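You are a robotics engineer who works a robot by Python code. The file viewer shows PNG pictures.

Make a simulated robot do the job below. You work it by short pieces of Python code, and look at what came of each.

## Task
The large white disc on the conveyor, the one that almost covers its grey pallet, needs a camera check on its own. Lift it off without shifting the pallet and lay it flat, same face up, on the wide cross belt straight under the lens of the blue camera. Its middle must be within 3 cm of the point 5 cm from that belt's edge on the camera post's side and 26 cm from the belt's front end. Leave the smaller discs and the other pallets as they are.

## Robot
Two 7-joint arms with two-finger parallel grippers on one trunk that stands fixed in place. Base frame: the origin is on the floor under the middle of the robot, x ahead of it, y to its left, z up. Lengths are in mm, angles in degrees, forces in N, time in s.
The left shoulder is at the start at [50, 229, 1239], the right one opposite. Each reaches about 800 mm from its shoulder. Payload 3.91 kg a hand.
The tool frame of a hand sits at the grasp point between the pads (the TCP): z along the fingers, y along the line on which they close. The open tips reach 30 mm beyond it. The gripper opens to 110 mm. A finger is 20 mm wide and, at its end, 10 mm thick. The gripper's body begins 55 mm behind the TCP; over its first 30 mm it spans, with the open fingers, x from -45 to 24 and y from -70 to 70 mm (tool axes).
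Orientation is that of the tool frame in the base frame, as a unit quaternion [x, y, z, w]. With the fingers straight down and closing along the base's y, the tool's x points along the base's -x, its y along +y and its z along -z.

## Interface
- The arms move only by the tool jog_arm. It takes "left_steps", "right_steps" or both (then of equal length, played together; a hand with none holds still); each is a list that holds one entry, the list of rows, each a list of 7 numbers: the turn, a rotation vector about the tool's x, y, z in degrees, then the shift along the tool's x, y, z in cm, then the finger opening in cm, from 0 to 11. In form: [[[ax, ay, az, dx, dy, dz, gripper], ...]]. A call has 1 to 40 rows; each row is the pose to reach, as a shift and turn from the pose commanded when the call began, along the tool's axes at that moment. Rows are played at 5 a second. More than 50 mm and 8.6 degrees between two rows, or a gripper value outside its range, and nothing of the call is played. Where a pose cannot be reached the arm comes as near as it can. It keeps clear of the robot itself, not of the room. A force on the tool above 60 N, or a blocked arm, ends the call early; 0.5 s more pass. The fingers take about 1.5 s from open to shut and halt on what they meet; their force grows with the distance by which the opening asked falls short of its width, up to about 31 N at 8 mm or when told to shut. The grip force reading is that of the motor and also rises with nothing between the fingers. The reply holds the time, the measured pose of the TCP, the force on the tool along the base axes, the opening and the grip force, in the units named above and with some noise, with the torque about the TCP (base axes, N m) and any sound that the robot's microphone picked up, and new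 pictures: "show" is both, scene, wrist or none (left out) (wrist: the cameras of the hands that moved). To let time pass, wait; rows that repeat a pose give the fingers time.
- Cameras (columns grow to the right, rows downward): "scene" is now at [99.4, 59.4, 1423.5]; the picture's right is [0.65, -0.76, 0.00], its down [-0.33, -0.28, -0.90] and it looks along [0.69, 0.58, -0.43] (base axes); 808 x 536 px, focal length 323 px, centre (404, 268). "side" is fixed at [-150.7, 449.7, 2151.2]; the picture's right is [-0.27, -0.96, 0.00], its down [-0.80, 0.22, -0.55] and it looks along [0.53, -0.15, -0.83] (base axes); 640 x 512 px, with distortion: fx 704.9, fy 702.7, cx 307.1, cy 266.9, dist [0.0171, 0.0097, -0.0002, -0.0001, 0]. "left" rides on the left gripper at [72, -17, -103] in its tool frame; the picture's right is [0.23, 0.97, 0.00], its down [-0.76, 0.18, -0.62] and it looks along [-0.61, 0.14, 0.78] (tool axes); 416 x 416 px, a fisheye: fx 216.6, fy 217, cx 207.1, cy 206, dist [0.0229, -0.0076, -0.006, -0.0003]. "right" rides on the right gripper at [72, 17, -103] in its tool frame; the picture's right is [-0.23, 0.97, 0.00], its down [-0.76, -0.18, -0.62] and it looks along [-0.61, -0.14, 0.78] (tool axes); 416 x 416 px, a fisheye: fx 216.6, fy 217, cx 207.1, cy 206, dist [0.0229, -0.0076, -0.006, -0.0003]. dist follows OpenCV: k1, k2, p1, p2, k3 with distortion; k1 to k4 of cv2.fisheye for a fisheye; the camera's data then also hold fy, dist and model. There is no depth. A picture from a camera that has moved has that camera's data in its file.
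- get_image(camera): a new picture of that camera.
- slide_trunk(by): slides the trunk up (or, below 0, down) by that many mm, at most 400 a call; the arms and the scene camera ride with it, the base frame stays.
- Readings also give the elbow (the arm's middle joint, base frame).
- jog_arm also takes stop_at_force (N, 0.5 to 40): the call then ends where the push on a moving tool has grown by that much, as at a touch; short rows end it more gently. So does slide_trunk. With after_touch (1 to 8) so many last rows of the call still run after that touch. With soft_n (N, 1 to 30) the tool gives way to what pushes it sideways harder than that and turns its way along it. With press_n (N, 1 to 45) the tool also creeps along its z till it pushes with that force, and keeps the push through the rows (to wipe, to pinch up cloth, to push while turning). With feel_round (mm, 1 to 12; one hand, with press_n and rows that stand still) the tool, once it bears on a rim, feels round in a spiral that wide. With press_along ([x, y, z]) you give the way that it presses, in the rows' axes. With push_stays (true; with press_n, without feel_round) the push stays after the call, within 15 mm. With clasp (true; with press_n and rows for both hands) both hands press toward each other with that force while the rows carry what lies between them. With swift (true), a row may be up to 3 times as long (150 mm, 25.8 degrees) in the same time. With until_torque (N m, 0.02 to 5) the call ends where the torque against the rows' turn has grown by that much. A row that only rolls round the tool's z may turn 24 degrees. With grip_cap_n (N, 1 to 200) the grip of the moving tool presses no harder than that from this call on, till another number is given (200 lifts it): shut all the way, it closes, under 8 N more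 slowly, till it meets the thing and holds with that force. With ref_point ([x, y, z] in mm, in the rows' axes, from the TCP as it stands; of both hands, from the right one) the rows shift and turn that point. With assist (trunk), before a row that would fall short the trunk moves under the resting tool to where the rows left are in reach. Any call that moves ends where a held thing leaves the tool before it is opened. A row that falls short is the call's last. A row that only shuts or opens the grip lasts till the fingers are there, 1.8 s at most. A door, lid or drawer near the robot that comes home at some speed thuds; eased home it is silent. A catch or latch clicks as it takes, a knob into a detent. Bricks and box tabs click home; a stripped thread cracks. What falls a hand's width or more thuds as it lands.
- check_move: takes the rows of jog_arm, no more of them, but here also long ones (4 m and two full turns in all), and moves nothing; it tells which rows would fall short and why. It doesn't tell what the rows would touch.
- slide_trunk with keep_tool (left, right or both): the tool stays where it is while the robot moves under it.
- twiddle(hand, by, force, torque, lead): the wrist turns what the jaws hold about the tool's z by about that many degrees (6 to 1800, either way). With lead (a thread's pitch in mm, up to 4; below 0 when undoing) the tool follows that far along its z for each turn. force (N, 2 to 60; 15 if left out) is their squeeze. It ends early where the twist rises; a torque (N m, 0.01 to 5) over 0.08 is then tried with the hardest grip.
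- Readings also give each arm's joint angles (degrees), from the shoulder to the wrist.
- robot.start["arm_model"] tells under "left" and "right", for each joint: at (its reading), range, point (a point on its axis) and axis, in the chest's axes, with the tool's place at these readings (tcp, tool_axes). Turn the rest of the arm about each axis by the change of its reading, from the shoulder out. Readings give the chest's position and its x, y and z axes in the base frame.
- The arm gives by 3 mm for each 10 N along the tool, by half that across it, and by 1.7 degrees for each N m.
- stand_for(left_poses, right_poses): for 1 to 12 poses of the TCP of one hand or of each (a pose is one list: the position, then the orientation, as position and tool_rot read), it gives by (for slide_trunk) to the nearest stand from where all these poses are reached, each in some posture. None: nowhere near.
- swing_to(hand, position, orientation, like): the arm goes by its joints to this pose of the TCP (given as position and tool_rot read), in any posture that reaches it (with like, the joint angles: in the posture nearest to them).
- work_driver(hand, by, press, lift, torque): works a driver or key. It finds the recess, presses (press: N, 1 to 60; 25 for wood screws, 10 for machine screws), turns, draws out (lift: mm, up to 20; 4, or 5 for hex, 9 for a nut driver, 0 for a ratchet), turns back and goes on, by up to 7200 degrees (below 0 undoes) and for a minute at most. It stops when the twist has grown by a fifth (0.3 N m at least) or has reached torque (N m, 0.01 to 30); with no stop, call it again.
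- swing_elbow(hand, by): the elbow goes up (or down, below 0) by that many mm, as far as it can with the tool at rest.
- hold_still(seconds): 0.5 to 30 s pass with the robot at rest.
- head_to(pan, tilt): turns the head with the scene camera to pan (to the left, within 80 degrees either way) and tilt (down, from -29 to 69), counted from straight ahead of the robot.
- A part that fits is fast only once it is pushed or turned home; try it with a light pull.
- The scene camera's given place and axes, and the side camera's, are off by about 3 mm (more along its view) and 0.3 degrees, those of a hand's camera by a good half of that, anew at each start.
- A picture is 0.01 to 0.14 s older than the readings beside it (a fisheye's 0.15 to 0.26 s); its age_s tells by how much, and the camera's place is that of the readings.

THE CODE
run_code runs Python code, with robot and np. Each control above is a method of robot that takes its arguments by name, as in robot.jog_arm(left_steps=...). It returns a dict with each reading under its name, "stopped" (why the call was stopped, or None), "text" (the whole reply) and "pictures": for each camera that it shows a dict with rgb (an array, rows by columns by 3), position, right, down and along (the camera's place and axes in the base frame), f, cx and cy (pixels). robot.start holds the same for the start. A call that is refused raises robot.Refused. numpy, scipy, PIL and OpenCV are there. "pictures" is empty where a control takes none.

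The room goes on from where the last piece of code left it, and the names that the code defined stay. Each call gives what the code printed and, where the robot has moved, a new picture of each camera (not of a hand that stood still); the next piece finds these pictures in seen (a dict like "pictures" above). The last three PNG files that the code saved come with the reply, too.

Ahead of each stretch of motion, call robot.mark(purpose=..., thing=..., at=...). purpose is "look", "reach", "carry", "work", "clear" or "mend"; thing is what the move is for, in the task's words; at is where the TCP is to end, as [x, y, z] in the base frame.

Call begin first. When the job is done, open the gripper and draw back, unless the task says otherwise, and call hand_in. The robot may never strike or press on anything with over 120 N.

Request:
begin()

```text
The code runs in /workdir/runs/start0.
time: 0.0
left_position: [234.9, 262.0, 1293.1]
left_tool_rot: [0.0, 1.0, 0.001, 0.0]
left_contact_force: [-0.2, 0.0, 0.1]
left_moment: [-0.04, -0.01, -0.01]
left_finger_gap: 109.7
left_grasp_force: 0.0
left_joint angles: [10.7, 125.0, 33.3, 127.0, -35.2, 97.9, -131.3]
left_elbow: [33.6, 479.5, 1427.8]
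right_position: [351.5, 28.1, 1338.2]
right_tool_rot: [0.0, 1.0, 0.0, 0.0]
right_contact_force: [0.8, 0.1, 0.8]
right_moment: [0.0, 0.0, 0.0]
right_finger_gap: 110.1
right_grasp_force: 0.1
right_joint angles: [123.2, 6.7, -75.7, 80.8, -58.1, 110.6, -95.7]
right_elbow: [305.8, -244.0, 1413.5]
trunk travel left (down, up): [-459.0, 44.0]
chest position: [0.2, 0.4, 1238.0]
chest axes: [[1.0, 0.0, 0.0], [0.0, 1.0, 0.0], [0.0, 0.0, 1.0]]
head pan, tilt: [40.3, 25.8]
at 0 s; pictures: scene, right, left, side
```

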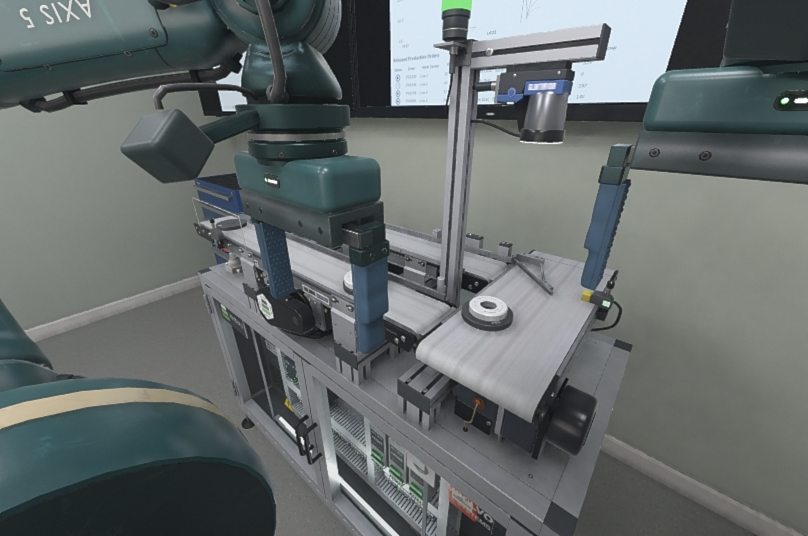

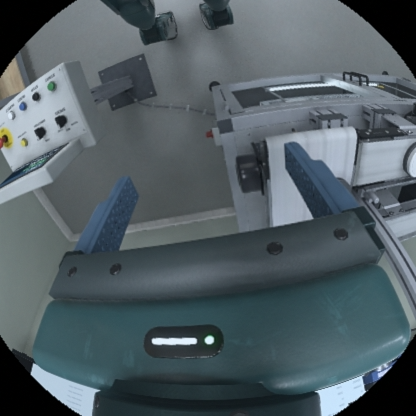

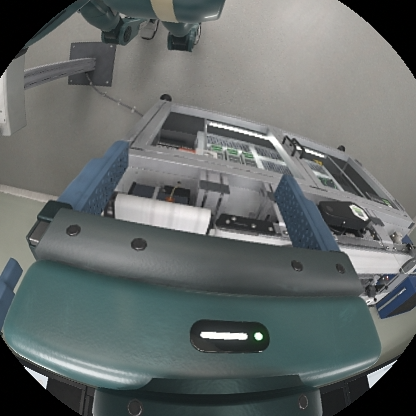

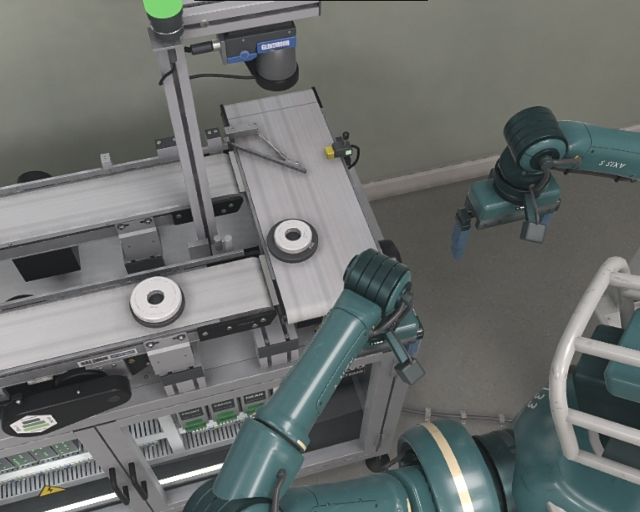

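```python
from PIL import Image
import cv2
S=robot.start
print(S.keys())
for k,p in S['pictures'].items():
    print(k,{a:(b if a!='rgb' else b.shape) for a,b in p.items()})
print(S['arm_model'])
def crop(p,box,sc,name):
    im=Image.fromarray(p['rgb'] if isinstance(p,dict) else p).crop(box)
    im=im.resize((im.width*sc,im.height*sc),Image.BICUBIC); im.save(name)
crop(S['pictures']['side'],(100,180,400,400),4,'a.png')
crop(S['pictures']['scene'],(320,200,640,450),4,'b.png')
crop(S['pictures']['side'],(120,0,400,220),4,'c.png')
```

```text
dict_keys(['stopped', 'text', 'time', 'left_position', 'left_tool_rot', 'left_contact_force', 'left_moment', 'left_finger_gap', 'left_grasp_force', 'left_joint angles', 'left_elbow', 'right_position', 'right_tool_rot', 'right_contact_force', 'right_moment', 'right_finger_gap', 'right_grasp_force', 'right_joint angles', 'right_elbow', 'trunk travel left (down, up)', 'chest position', 'chest axes', 'head pan, tilt', 'pictures', 'arm_model'])
scene {'position': array([  99.4,   59.4, 1423.5]), 'right': array([ 0.6464, -0.763 ,  0.    ]), 'down': array([-0.3317, -0.281 , -0.9006]), 'along': array([ 0.6871,  0.5821, -0.4347]), 'f': 323.0, 'cx': 404.0, 'cy': 268.0, 'age_s': 0.031, 'rgb': (536, 808, 3)}
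right {'position': array([ 277.9,   45.6, 1440.9]), 'right': array([ 0.2267,  0.9739, -0.0018]), 'down': array([ 0.7624, -0.1764,  0.6227]), 'along': array([ 0.6061, -0.1425, -0.7825]), 'f': 216.6, 'cx': 207.1, 'cy': 206.0, 'fy': 217.0, 'dist': array([ 0.0229, -0.0076, -0.006 , -0.0003]), 'model': 'fisheye', 'age_s': 0.182, 'rgb': (416, 416, 3)}
left {'position': array([ 161.7,  245.7, 1397.5]), 'right': array([-2.264e-01,  9.741e-01, -3.000e-04]), 'down': array([0.7617, 0.1772, 0.6232]), 'along': array([ 0.607 ,  0.1409, -0.7821]), 'f': 216.6, 'cx': 207.1, 'cy': 206.0, 'fy': 217.0, 'dist': array([ 0.0229, -0.0076, -0.006 , -0.0003]), 'model': 'fisheye', 'age_s': 0.203, 'rgb': (416, 416, 3)}
side {'position': array([-150.7,  449.7, 2151.2]), 'right': array([-0.268 , -0.9634,  0.    ]), 'down': array([-0.8026,  0.2233, -0.5532]), 'along': array([ 0.533 , -0.1483, -0.833 ]), 'f': 704.9, 'cx': 307.1, 'cy': 266.9, 'fy': 702.7, 'dist': array([ 0.0171,  0.0097, -0.0002, -0.0001,  0.    ]), 'model': 'radial', 'age_s': 0.016, 'rgb': (512, 640, 3)}
{'left': {'at': [10.72, 125.0, 33.28, 126.96, -35.19, 97.95, -131.3], 'range': [[-66.0, 170.0], [-23.0, 147.0], [-147.0, 147.0], [2.0, 144.0], [-164.0, 164.0], [-115.0, 115.0], [-172.0, 172.0]], 'point': [[50.0, 164.6, 0.0], [50.0, 229.0, 0.0], [40.1, 305.2, 52.4], [31.7, 476.7, 186.6], [101.6, 414.5, 216.1], [234.9, 262.7, 244.3], [234.9, 262.7, 189.3]], 'axis': [[0.0, -1.0, 0.0], [0.9825, 0.0, 0.186], [0.1067, -0.8192, -0.5635], [0.6666, 0.4794, -0.5707], [-0.6536, 0.7441, -0.1384], [0.7513, 0.6599, -0.0001], [0.0, 0.0001, 1.0]], 'slides': [False, False, False, False, False, False, False], 'tcp': [234.9, 262.7, 54.3], 'tool_axes': [[-1.0, 0.0001, 0.0], [0.0001, 1.0, -0.0001], [0.0, -0.0001, -1.0]]}, 'right': {'at': [123.19, 6.74, -75.68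, 80.83, -58.11, 110.63, -95.67], 'range': [[-66.0, 170.0], [-23.0, 147.0], [-147.0, 147.0], [2.0, 144.0], [-164.0, 164.0], [-115.0, 115.0], [-172.0, 172.0]], 'point': [[50.0, -164.6, 0.0], [50.0, -229.0, 0.0], [127.3, -239.9, 50.6], [306.8, -246.1, 173.9], [332.3, -162.1, 217.6], [351.2, 27.8, 289.5], [351.2, 27.8, 234.5]], 'axis': [[0.0, -1.0, 0.0], [0.5474, 0.0, -0.8369], [0.8311, -0.1174, 0.5436], [-0.5547, -0.2456, 0.795], [0.0929, 0.9312, 0.3524], [-0.9951, 0.0989, 0.0008], [-0.0008, 0.0001, -1.0]], 'slides': [False, False, False, False, False, False, False], 'tcp': [351.1, 27.9, 99.5], 'tool_axes': [[-1.0, 0.0, 0.0008], [0.0, 1.0, 0.0001], [-0.0008, 0.0001, -1.0]]}}
at 0 s; pictures: a.png, b.png, c.png
```

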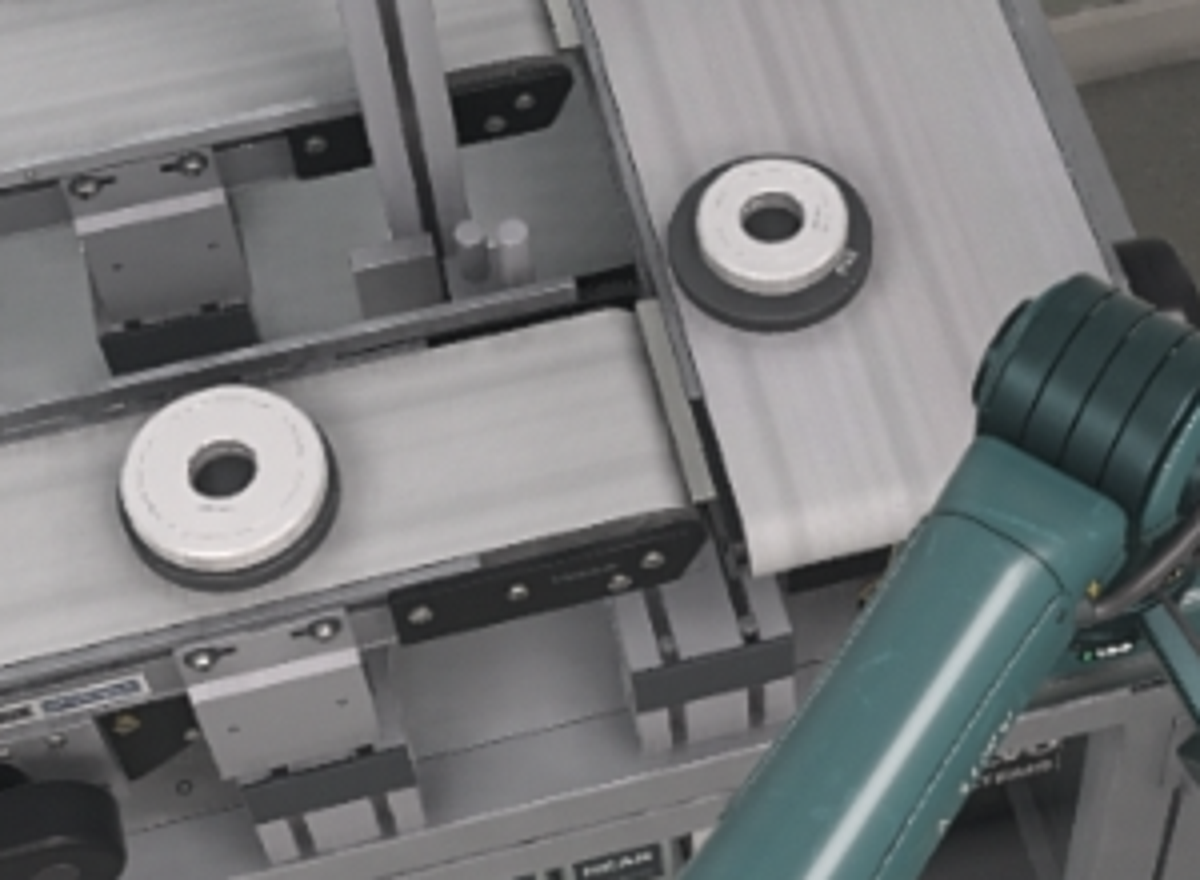

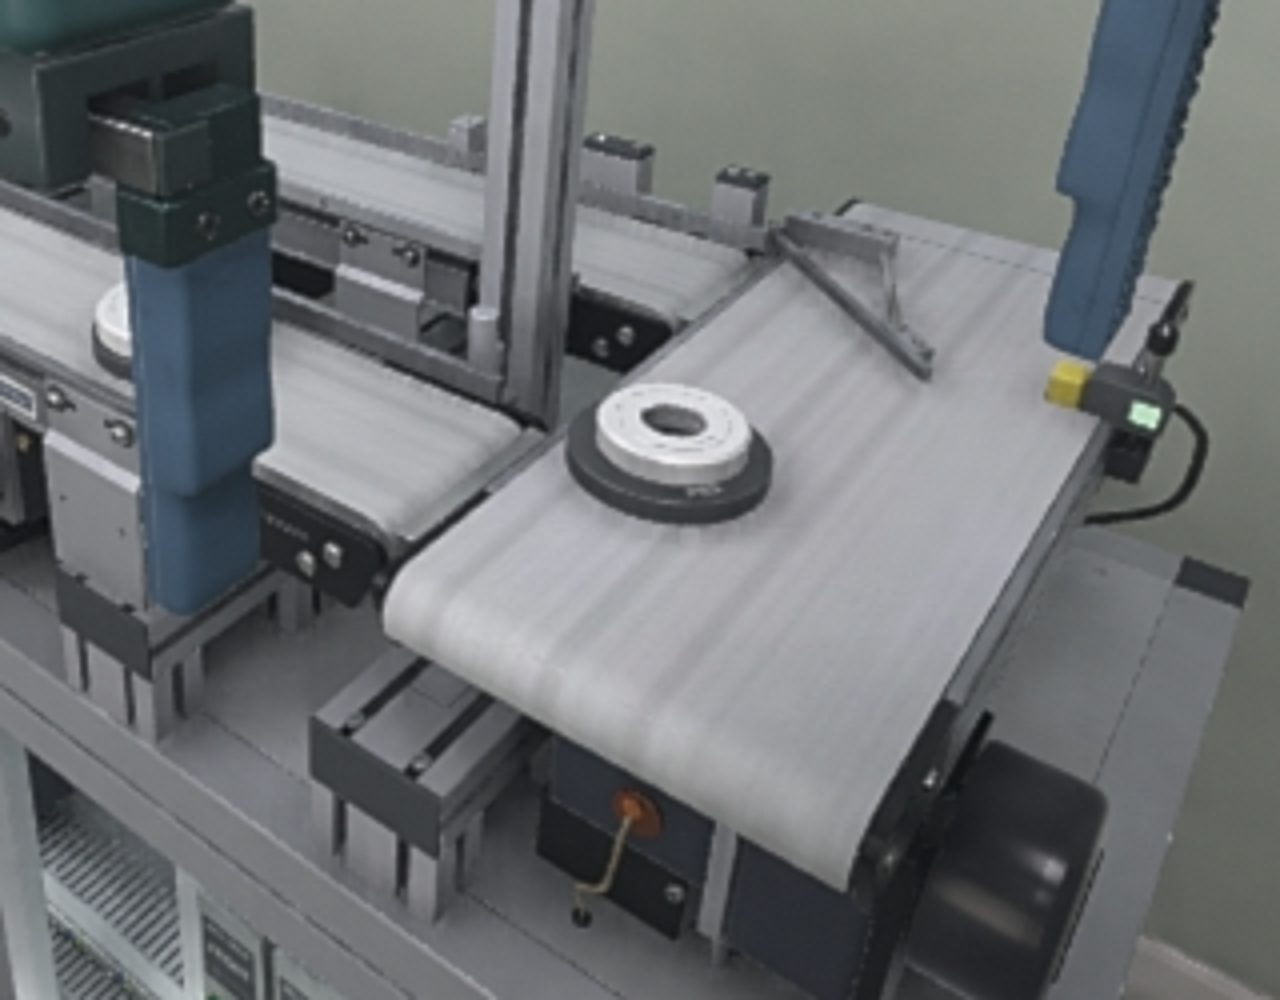

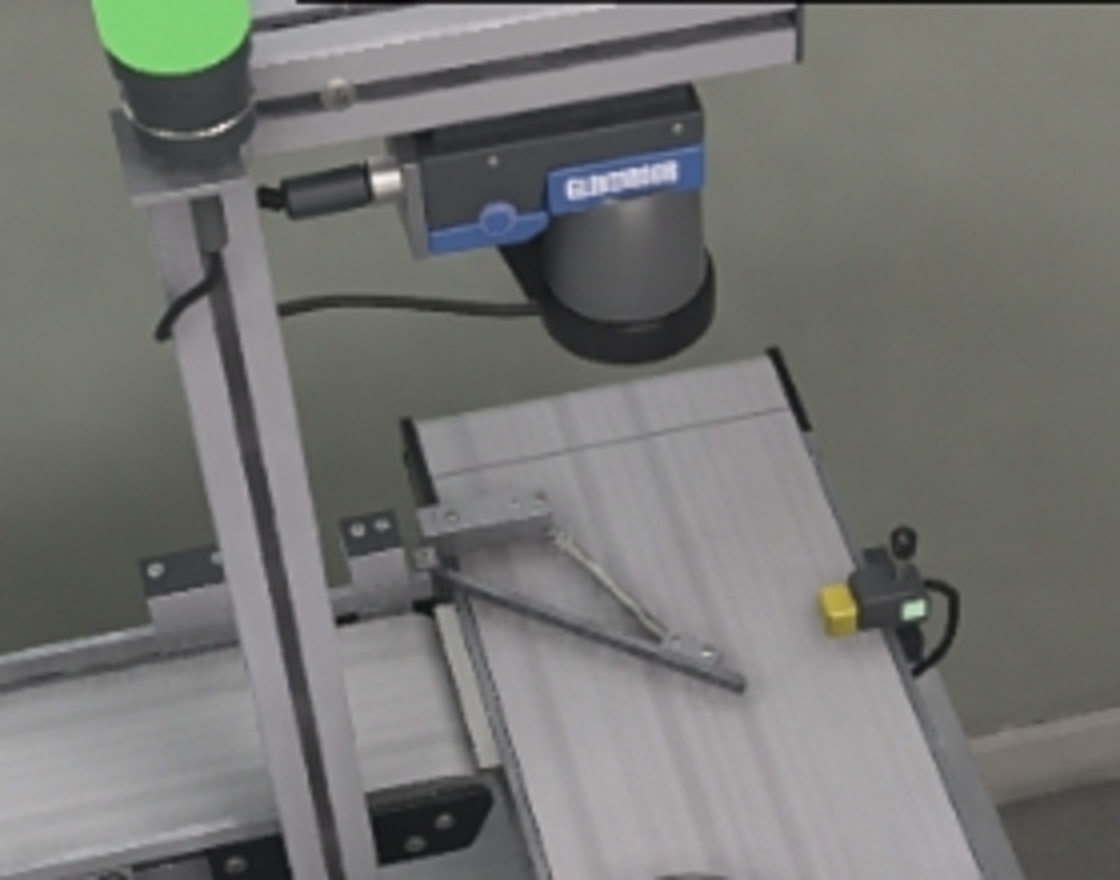

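```python
from scipy.spatial.transform import Rotation as Rot
from scipy.optimize import least_squares
def axes(p):
    M=np.array([p['right'],p['down'],p['along']]).T
    U,_,V=np.linalg.svd(M); return U@V
def Kof(p): return np.array([[p['f'],0,p['cx']],[0,p.get('fy',p['f']),p['cy']],[0,0,1.]])
def ray(p,uv):
    uv=np.array(uv,float).reshape(1,1,2); K=Kof(p)
    m=p.get('model')
    if m=='fisheye': n=cv2.fisheye.undistortPoints(uv,K,np.array(p['dist'],float)).ravel()
    elif m=='radial': n=cv2.undistortPoints(uv,K,np.array(p['dist'],float)).ravel()
    else: n=np.array([(uv[0,0,0]-K[0,2])/K[0,0],(uv[0,0,1]-K[1,2])/K[1,1]])
    d=axes(p)@np.array([n[0],n[1],1]); return d/np.linalg.norm(d)
def proj(p,X):
    X=np.atleast_2d(np.array(X,float)); c=(X-p['position'])@axes(p); K=Kof(p); m=p.get('model')
    if m=='fisheye':
        r=np.hypot(c[:,0],c[:,1]); th=np.arctan2(r,c[:,2]); k=p['dist']
        td=th*(1+k[0]*th**2+k[1]*th**4+k[2]*th**6+k[3]*th**8)
        return np.c_[K[0,0]*td*c[:,0]/r+K[0,2],K[1,1]*td*c[:,1]/r+K[1,2]]
    if m=='radial': return cv2.projectPoints(c,np.zeros(3),np.zeros(3),K,np.array(p['dist'],float))[0].reshape(-1,2)
    return np.c_[K[0,0]*c[:,0]/c[:,2]+K[0,2],K[1,1]*c[:,1]/c[:,2]+K[1,2]]
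def onz(p,uv,z):
    d=ray(p,uv); return p['position']+d*(z-p['position'][2])/d[2]
def tri(*obs):
    A=np.zeros((3,3));b=np.zeros(3)
    for p,uv in obs:
        d=ray(p,uv);M=np.eye(3)-np.outer(d,d);A+=M;b+=M@p['position']
    X=np.linalg.solve(A,b)
    return X.round(1),[np.round(proj(p,X)[0]-uv,1) for p,uv in obs]
def un(box,sc,u,v): return np.array([box[0]+(u+.5)/sc-.5,box[1]+(v+.5)/sc-.5])
sd=S['pictures']['side'];sn=S['pictures']['scene']
A=lambda u,v:un((100,180),4,u,v);B=lambda u,v:un((320,200),4,u,v);C=lambda u,v:un((120,0),4,u,v)
print('small disc hole',tri((sd,A(772,217)),(sn,B(673,420))))
print('guide tip',tri((sd,C(743,688)),(sn,B(927,377))))
print('yellow',tri((sd,C(838,608)),(sn,B(1068,384))))
print('green',tri((sd,C(913,609)),(sn,B(1145,414))))
print('far left corner',tri((sd,C(408,421)),(sn,B(855,200))))
print('far right corner',tri((sd,C(774,350)),(sn,B(1188,283))))
print('pin',tri((sd,A(512,232)),(sn,B(484,313))),tri((sd,A(468,232)),(sn,B(484,313))))
print('front corner',tri((sd,A(752,575)),(sn,B(386,632))))
crop(sn,(180,170,300,290),8,'a.png')
crop(sn,(420,0,640,170),5,'b.png')
crop(S['pictures']['right'],(240,80,416,256),6,'c.png')
```

```text
small disc hole (array([ 596.7,  270.9, 1099.9]), [array([-0.7,  1.6]), array([ 1.5, -0.9])])
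guide tip (array([ 756.9,  202.5, 1077. ]), [array([-0.8,  1.2]), array([ 1.4, -0.6])])
yellow (array([ 794.1,  142.5, 1079. ]), [array([-1.1,  1.4]), array([ 1.8, -0.6])])
green (array([ 782.6,  105.6, 1080.5]), [array([-0.9,  1. ]), array([ 1.5, -0.4])])
far left corner (array([ 992.2,  326.2, 1071.9]), [array([-1.2,  1.7]), array([ 1.5, -0.7])])
far right corner (array([ 997.3,  119.2, 1069. ]), [array([-1.2,  1.3]), array([ 1.7, -0.5])])
pin (array([ 611.9,  388.7, 1111. ]), [array([-0.6,  1.8]), array([ 1.4, -0.9])]) (array([ 632.6,  405.4, 1095.1]), [array([-0.,  0.]), array([ 0., -0.])])
front corner (array([ 444.2,  320.7, 1047.2]), [array([-0.3,  2. ]), array([ 1.6, -1.3])])
at 0 s; pictures: a.png, b.png, c.png
```

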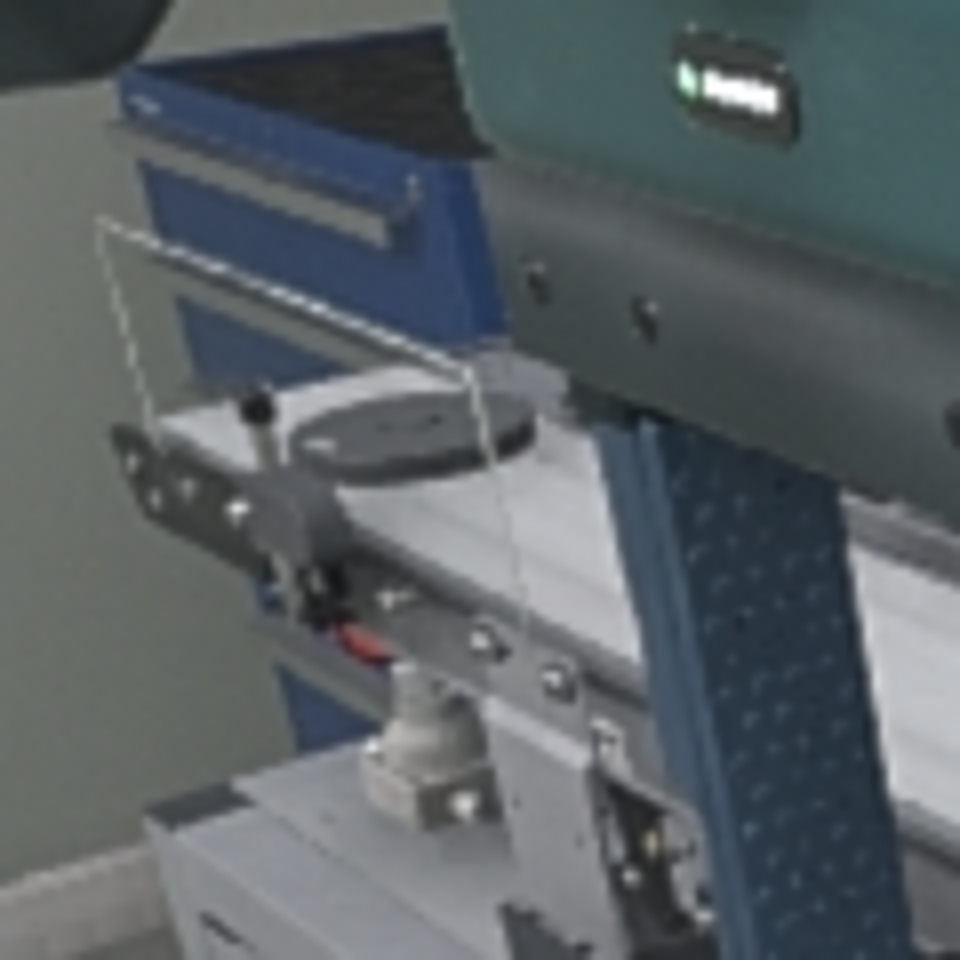

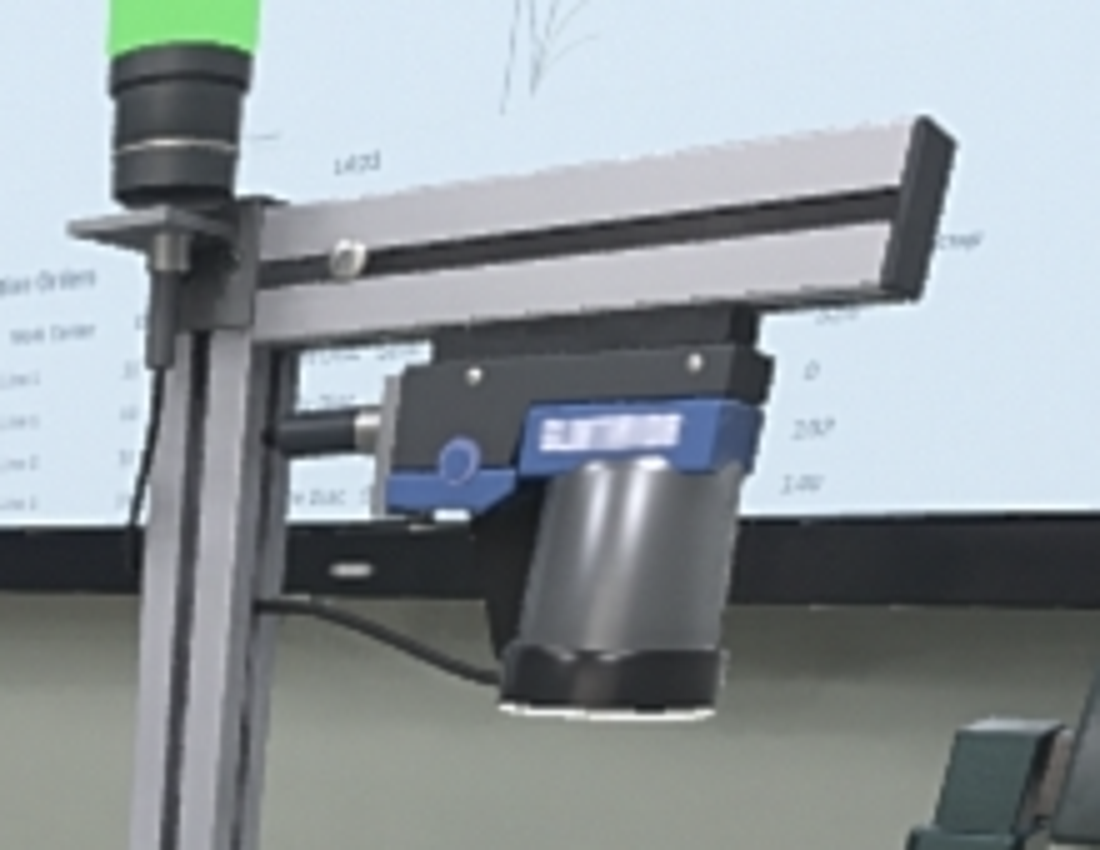

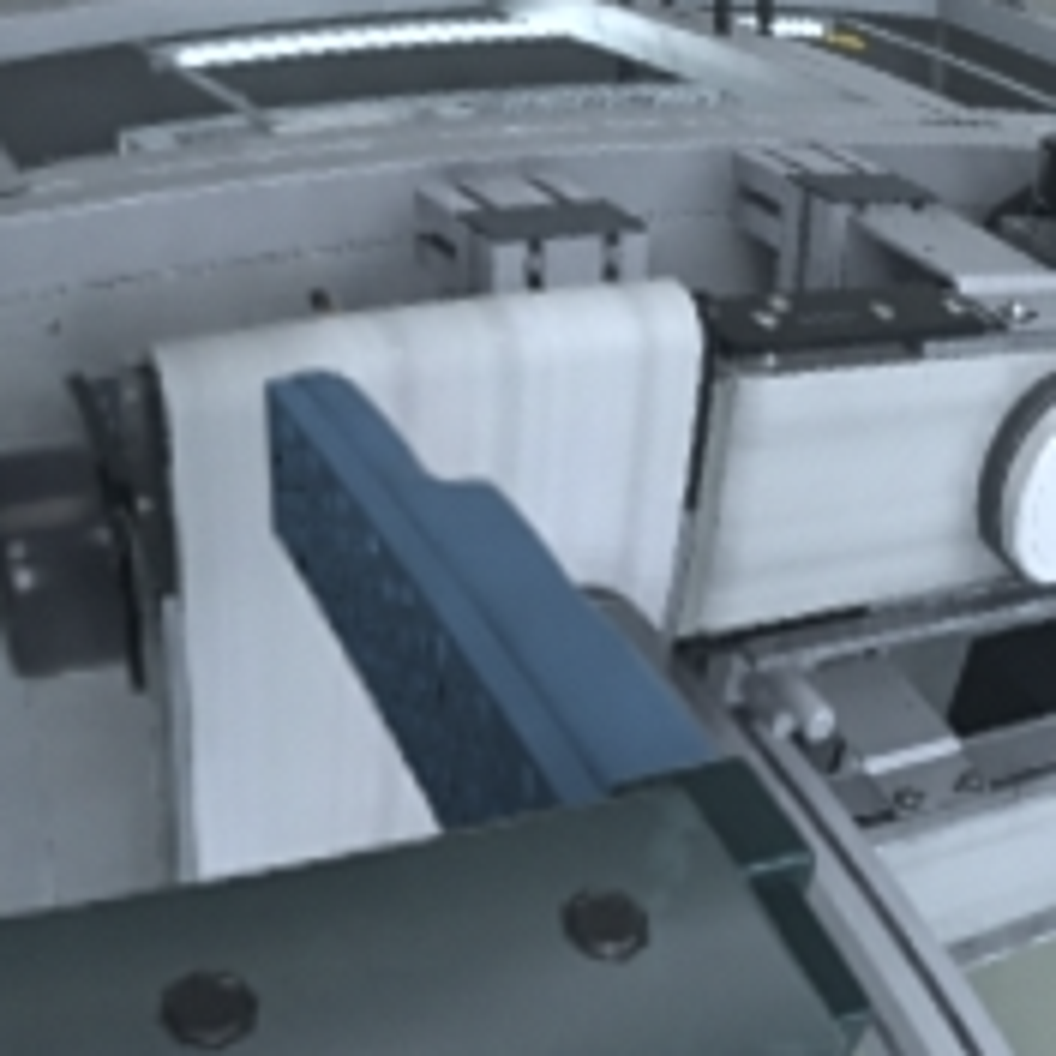

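```python
D=lambda u,v:un((420,0),5,u,v)
print('screw1',tri((sd,C(492,161)),(sn,D(474,375))))
print('screw2',tri((sd,C(678,128)),(sn,D(694,362))))
print('button',tri((sd,C(497,219)),(sn,D(458,461))))
print('bolt',tri((sd,C(339,94)),(sn,D(345,259))))
print('arm end',tri((sd,C(799,61)),(sn,D(886,293))))
print('lens bottom ctr',tri((sd,C(627,297)),(sn,D(606,708))))
ims={}
for c in ['side','scene','right','left']:
    L=[robot.get_image(camera=c) for i in range(4)]
    ims[c]=[l['pictures'][c] for l in L]
    print(c,L[-1].get('time'), ims[c][-1]['position'])
def avg(L):
    p=dict(L[-1]);p['rgb']=np.mean([l['rgb'].astype(float) for l in L],0).round().astype(np.uint8);return p
sd2=avg(ims['side']);sn2=avg(ims['scene']);rt2=avg(ims['right']);lf2=avg(ims['left'])
def ortho(p,z,x0,x1,y0,y1,s,name=None,grid=50):
    xs=np.arange(x1,x0,-1/s);ys=np.arange(y1,y0,-1/s)
    X,Y=np.meshgrid(xs,ys,indexing='ij')
    uv=proj(p,np.c_[X.ravel(),Y.ravel(),np.full(X.size,z)]).reshape(*X.shape,2).astype(np.float32)
    im=cv2.remap(p['rgb'],uv[...,0],uv[...,1],cv2.INTER_CUBIC)
    if grid:
        o=im.copy()
        for x in range(int(np.ceil(x0/grid))*grid,int(x1),grid):
            r=int((x1-x)*s);cv2.line(o,(0,r),(im.shape[1],r),(255,0,0),1);cv2.putText(o,str(x),(2,r-2),0,.45,(255,255,0),1)
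        for y in range(int(np.ceil(y0/grid))*grid,int(y1),grid):
            r=int((y1-y)*s);cv2.line(o,(r,0),(r,im.shape[0]),(255,0,0),1);cv2.putText(o,str(y),(r+2,14),0,.45,(255,255,0),1)
        im=cv2.addWeighted(im,.4,o,.6,0)
    if name: Image.fromarray(im).save(name)
    return im
ortho(sd2,1070,400,850,80,650,2,'a.png');ortho(sn2,1070,400,850,80,650,2,'b.png');ortho(rt2,1070,400,850,80,650,2,'c.png');
```

```text
screw1 (array([ 684.1,  316. , 1479.8]), [array([-1. ,  1.2]), array([ 1.3, -0.9])])
screw2 (array([ 684.4,  246.6, 1479.4]), [array([-1.3,  1.2]), array([ 1.8, -1.1])])
button (array([ 682.1,  316.6, 1455.2]), [array([-1.1,  1.3]), array([ 1.4, -0.9])])
bolt (array([ 686.4,  367.4, 1516.8]), [array([-1.2,  1.5]), array([ 1.5, -1.1])])
arm end (array([ 691.1,  199. , 1493.8]), [array([-1.4,  1.2]), array([ 2.1, -1.3])])
lens bottom ctr (array([ 711.6,  263.4, 1380. ]), [array([-1.5,  1.7]), array([ 2.1, -1.2])])
side None [-150.7  449.7 2151.2]
scene None [  99.4   59.4 1423.5]
right None [ 277.9   45.6 1440.9]
left None [ 161.7  245.7 1397.5]
at 0 s; pictures: a.png, b.png, c.png
```

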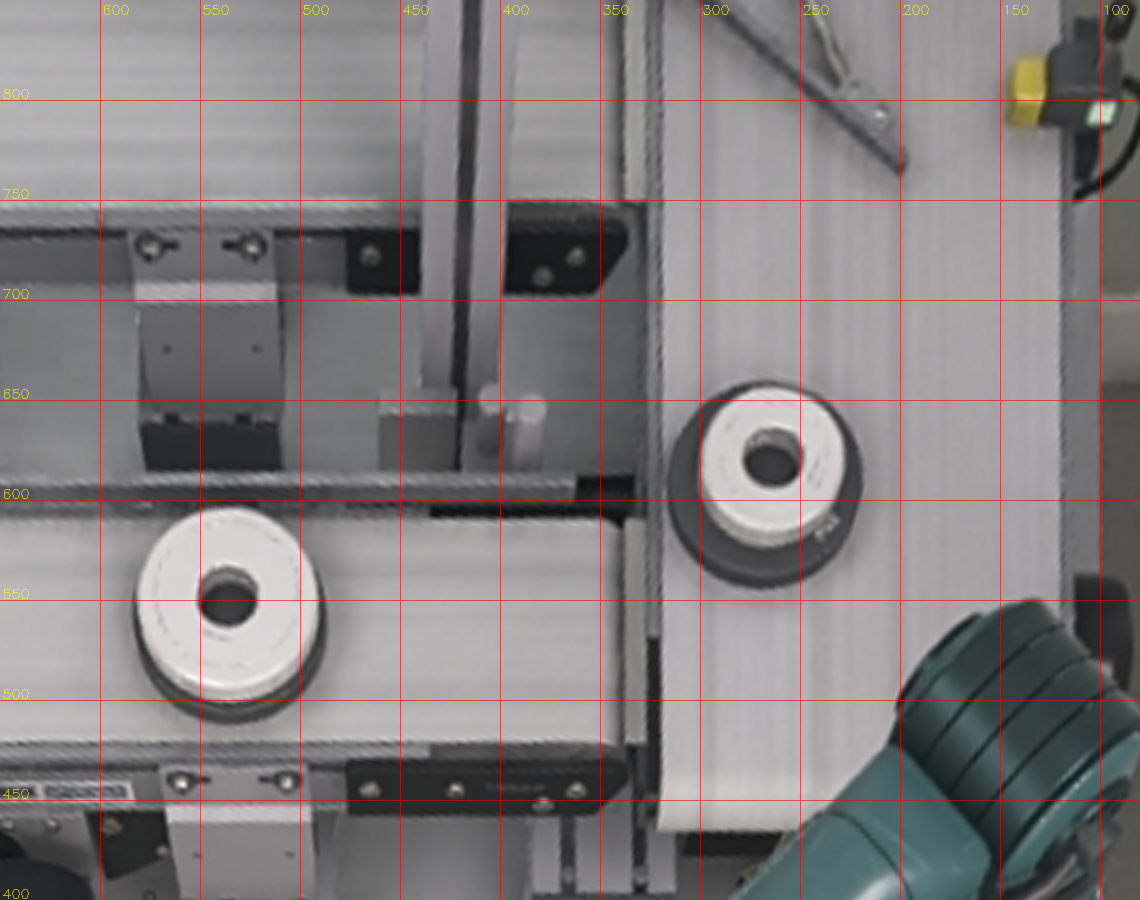

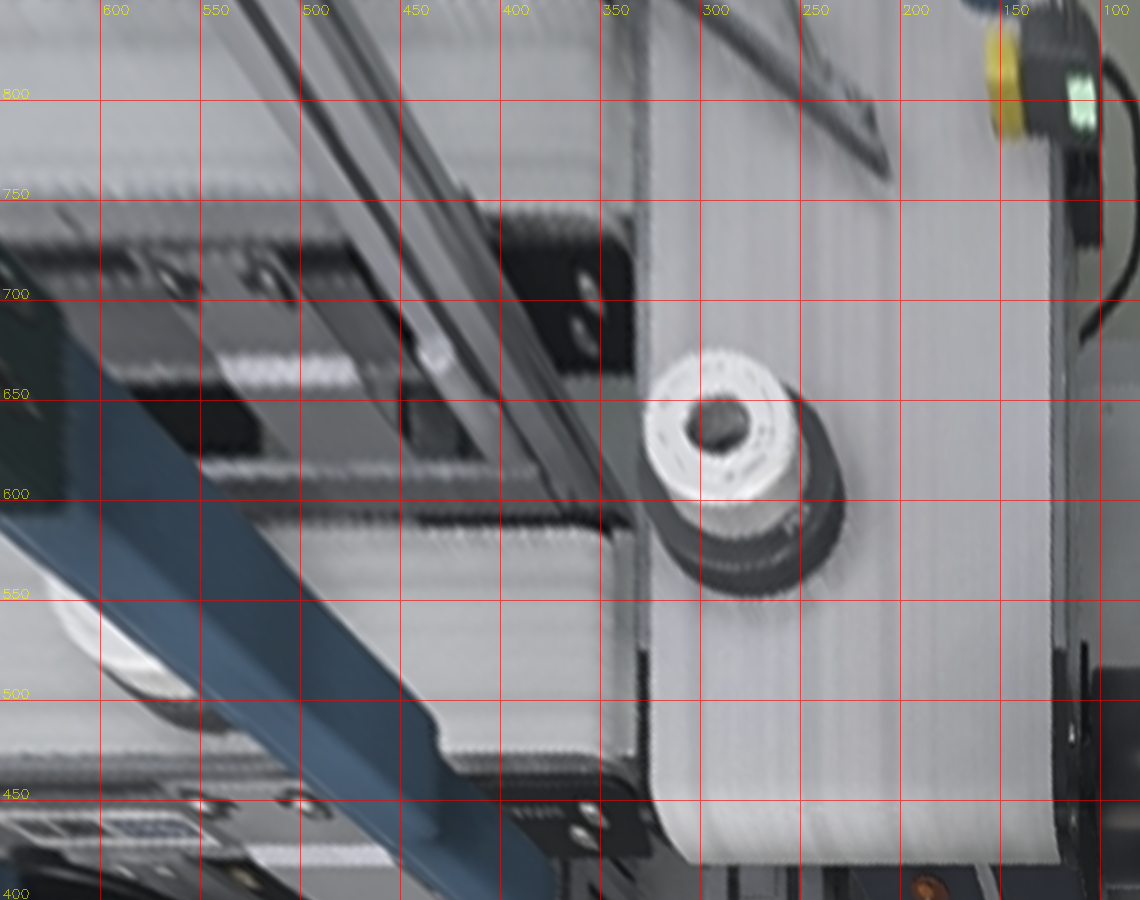

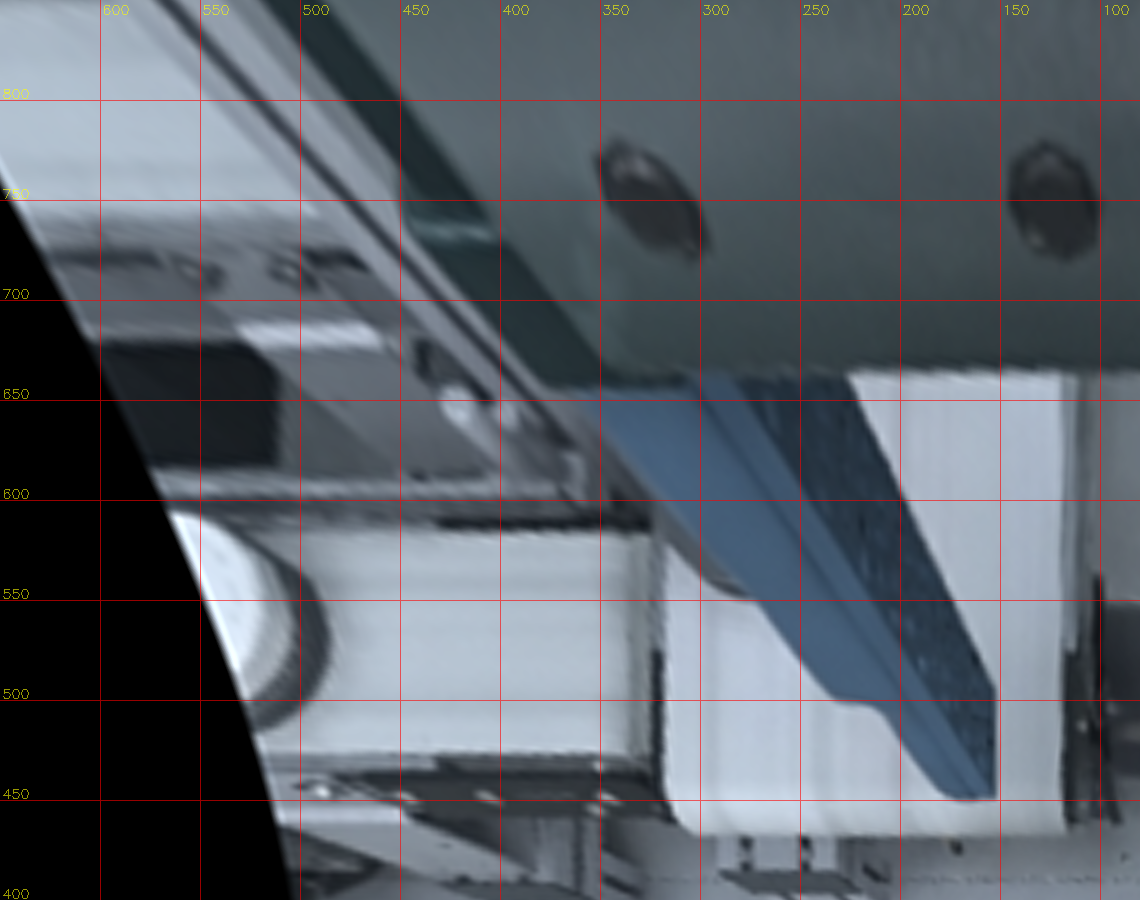

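```python
crop(sd2,(120,266,194,336),14,'a.png')
crop(sn2,(452,286,524,340),14,'b.png')
a=Image.fromarray(sn2['rgb']).crop((330,258,370,308)).resize((560,700),Image.BICUBIC)
b=Image.fromarray(rt2['rgb']).crop((376,134,416,184)).resize((560,700),Image.BICUBIC)
c=Image.new('RGB',(1120,700));c.paste(a,(0,0));c.paste(b,(560,0));c.save('c.png')
```

```text
at 0 s; pictures: a.png, b.png, c.png
```

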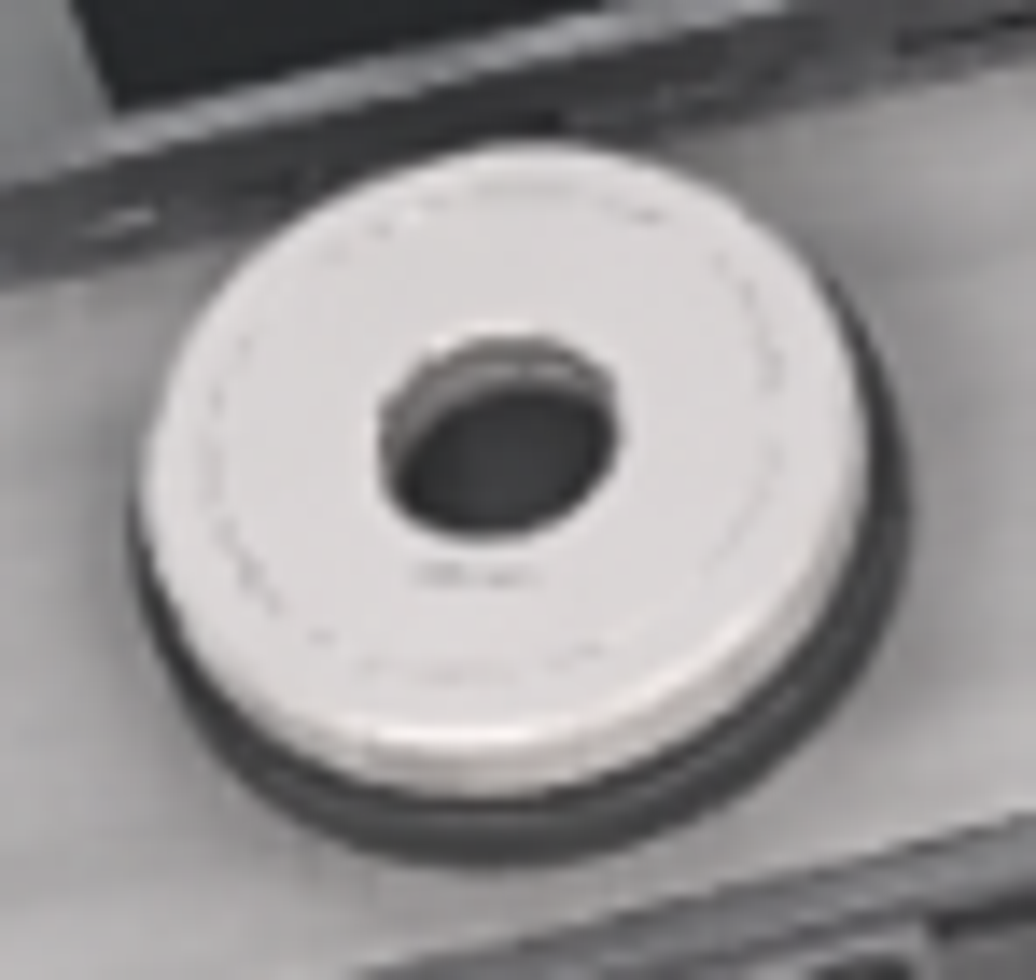

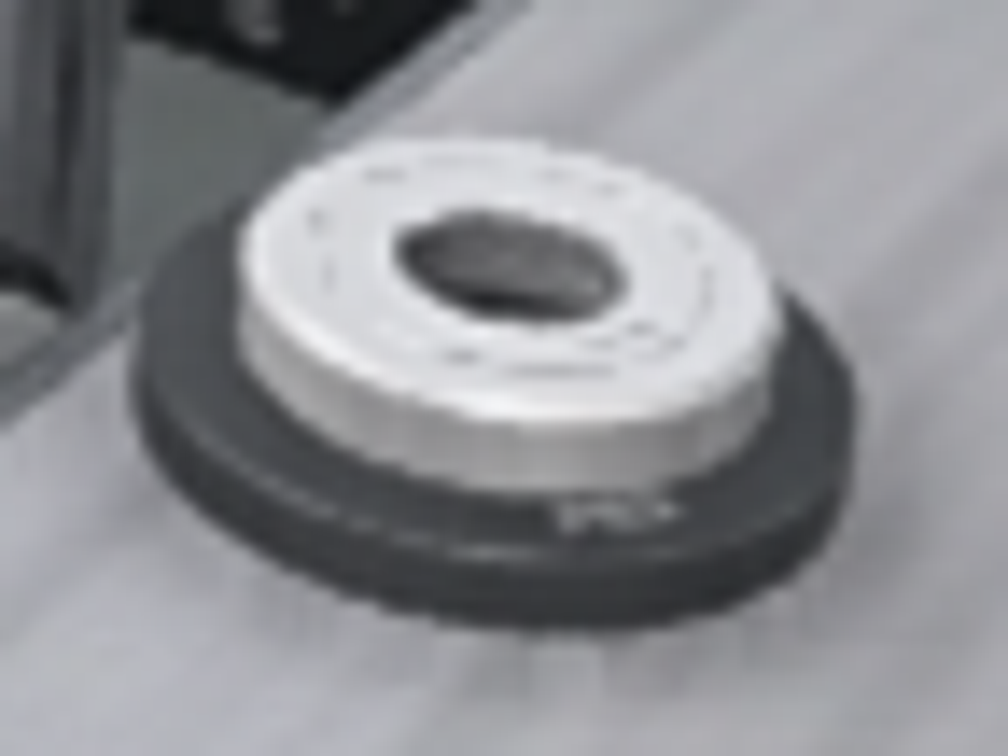

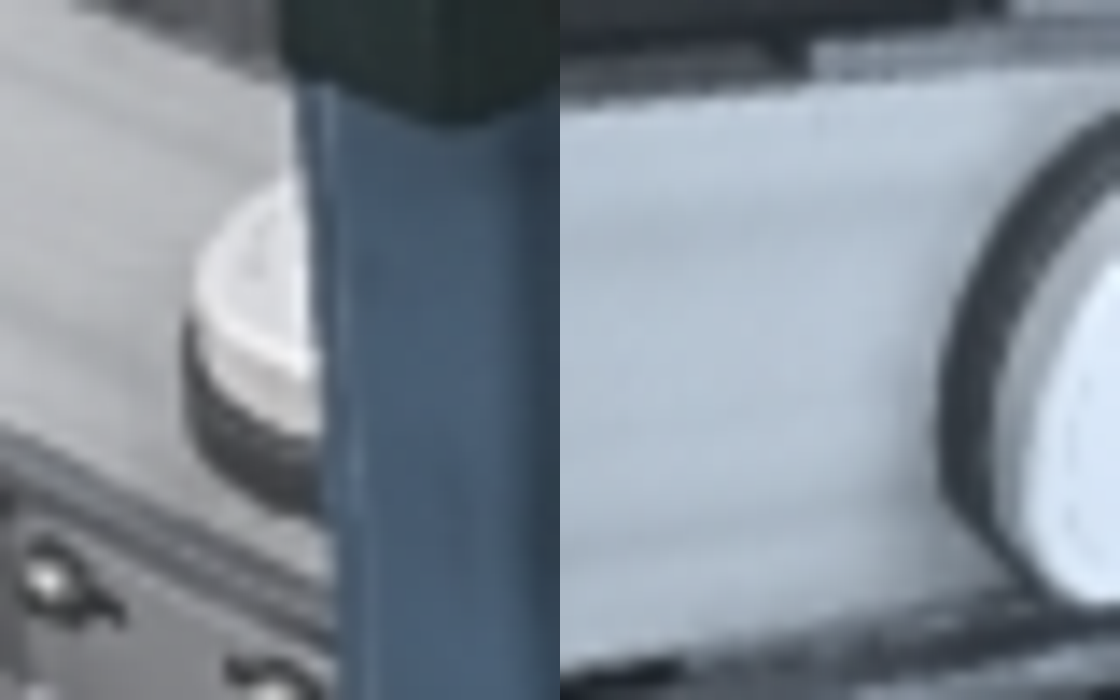

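```python
E=lambda u,v:un((120,266),14,u,v);F=lambda u,v:un((452,286),14,u,v)
G=lambda u,v:un((330,258),14,u,v);H=lambda u,v:un((376,134),14,u-560,v)
def circ(c,r,z,n=720):
    t=np.linspace(0,2*np.pi,n);return np.c_[c[0]+r*np.cos(t),c[1]+r*np.sin(t),np.full(n,z)]
def rres(p,pts,c,r,z): return [np.linalg.norm(onz(p,u,z)[:2]-c)-r for u in pts]
# small disc in scene
pb=[F(*q) for q in [(140,420),(200,505),(300,572),(420,612),(560,632),(700,614),(800,560),(848,490)]]
pt=[F(*q) for q in [(145,290),(200,222),(810,305),(853,380),(200,440),(330,515),(490,555),(650,558)]]
db=[F(*q) for q in [(250,370),(330,440),(430,480),(560,496),(680,480),(760,430)]]
dt=[F(*q) for q in [(243,240),(300,170),(430,135),(600,153),(720,215),(780,300),(300,350),(480,418),(640,418),(740,378)]]
def f(v):
    c=v[:2];return np.r_[rres(sn2,pb,c,v[2],1071),rres(sn2,pt,c,v[2],v[4]),rres(sn2,db,c,v[3],v[4]),rres(sn2,dt,c,v[3],v[5])]
r=least_squares(f,[597,275,48,35,1082,1096]);print('small',r.x.round(1),np.std(r.fun))
pb=[E(*q) for q in [(150,630),(230,760),(350,842),(490,870),(650,842),(800,740),(890,610)]]
db=[E(*q) for q in [(175,610),(260,722),(370,785),(480,800),(620,772),(760,685),(845,560)]]
dt=[E(*q) for q in [(145,440),(200,310),(320,200),(430,152),(540,140),(680,172),(790,255),(855,380)]]
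hl=[E(*q) for q in [(378,440),(420,362),(510,334),(590,360),(620,425),(575,512),(480,545),(405,515)]]
pb2=[G(*q) for q in [(190,430),(230,480),(300,518)]];db2=[G(*q) for q in [(215,385),(260,420),(310,440)]];dt2=[G(*q) for q in [(195,280),(230,215),(290,175),(250,345),(305,370)]]
pb3=[H(*q) for q in [(1100,122),(1020,200),(965,290),(938,400),(945,490)]];db3=[H(*q) for q in [(1110,175),(1050,250),(1005,350),(993,450)]]
def f(v):
    c=v[:2];z0=v[7];a=c+v[8:10];b=c+v[10:12];d=c+v[12:14]
    return np.r_[rres(sd2,pb,a,v[2],z0),rres(sd2,db,a,v[3],z0+v[4]),rres(sd2,dt,a,v[3],z0+v[5]),rres(sd2,hl,a,v[6],z0+v[5]),
      np.r_[rres(sn2,pb2,b,v[2],z0),rres(sn2,db2,b,v[3],z0+v[4]),rres(sn2,dt2,b,v[3],z0+v[5]),rres(rt2,pb3,d,v[2],z0),rres(rt2,db3,d,v[3],z0+v[4])]*.6,v[8:12]/10,v[12:]/6,(z0-1071)/6]
r=least_squares(f,[535,535,48,45,11,25,15,1071]+[0]*6);print('large',r.x.round(1),np.std(r.fun))
def Rtilt(th,yaw=0):
    t=np.radians(th);M=np.array([[-np.cos(t),0,-np.sin(t)],[0,1,0],[np.sin(t),0,-np.cos(t)]]).T
    return Rot.from_euler('z',yaw,degrees=True)*Rot.from_matrix(M)
cmdP=np.array(S['left_position']);cmdR=Rot.from_quat(S['left_tool_rot'])
def rows(poses):
    return [[ [*map(float,(cmdR.inv()*R).as_rotvec(degrees=True)),*map(float,cmdR.inv().apply(np.array(P)-cmdP)/10),float(g)] for P,R,g in poses]]
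for th in (15,20,25,30):
    R=Rtilt(th);o=-R.apply([0,0,30])
    W=[np.array(w)+o for w in [(510,535,1145),(538,535,1089),(538,535,1135),(580,330,1135),(705,269,1125),(705,269,1077)]]
    print(th,robot.check_move(left_steps=rows([(w,R,11) for w in W]))['text'])
```

```text
small [ 599.1  275.    48.1   35.7 1082.1 1094.5] 0.7610626523587979
large [ 5.3020e+02  5.3470e+02  4.7900e+01  4.4000e+01  1.0700e+01  2.3900e+01
  1.5300e+01  1.0716e+03  5.1000e+00 -2.0000e-01 -1.0000e-01  7.2000e+00
 -1.8000e+00 -2.5000e+00] 0.4288857230591284
15 left hand would fall short: row 1, 2, 3, 4, 5, 6 (row 1: joint 7 at its end (1 is at the shoulder); short by 50.0 mm and 2.0 degrees; another posture of the arm reaches the last pose; with assist the robot looks for a place from which the rows are in reach)
20 left hand would fall short: row 1, 2, 3, 5, 6 (row 1: joint 7 at its end (1 is at the shoulder); short by 44.0 mm and 2.0 degrees; another posture of the arm reaches the last pose; with assist the robot looks for a place from which the rows are in reach)
25 left hand would fall short: row 1, 2, 3, 5, 6 (row 1: joint 7 at its end (1 is at the shoulder); short by 34.0 mm and 2.0 degrees; another posture of the arm reaches the last pose; with assist the robot looks for a place from which the rows are in reach)
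30 left hand would fall short: row 1, 2, 3, 5, 6 (row 1: joint 7 at its end (1 is at the shoulder); short by 32.0 mm and 2.0 degrees; another posture of the arm reaches the last pose; with assist the robot looks for a place from which the rows are in reach)
at 0 s; pictures: scene, side
```

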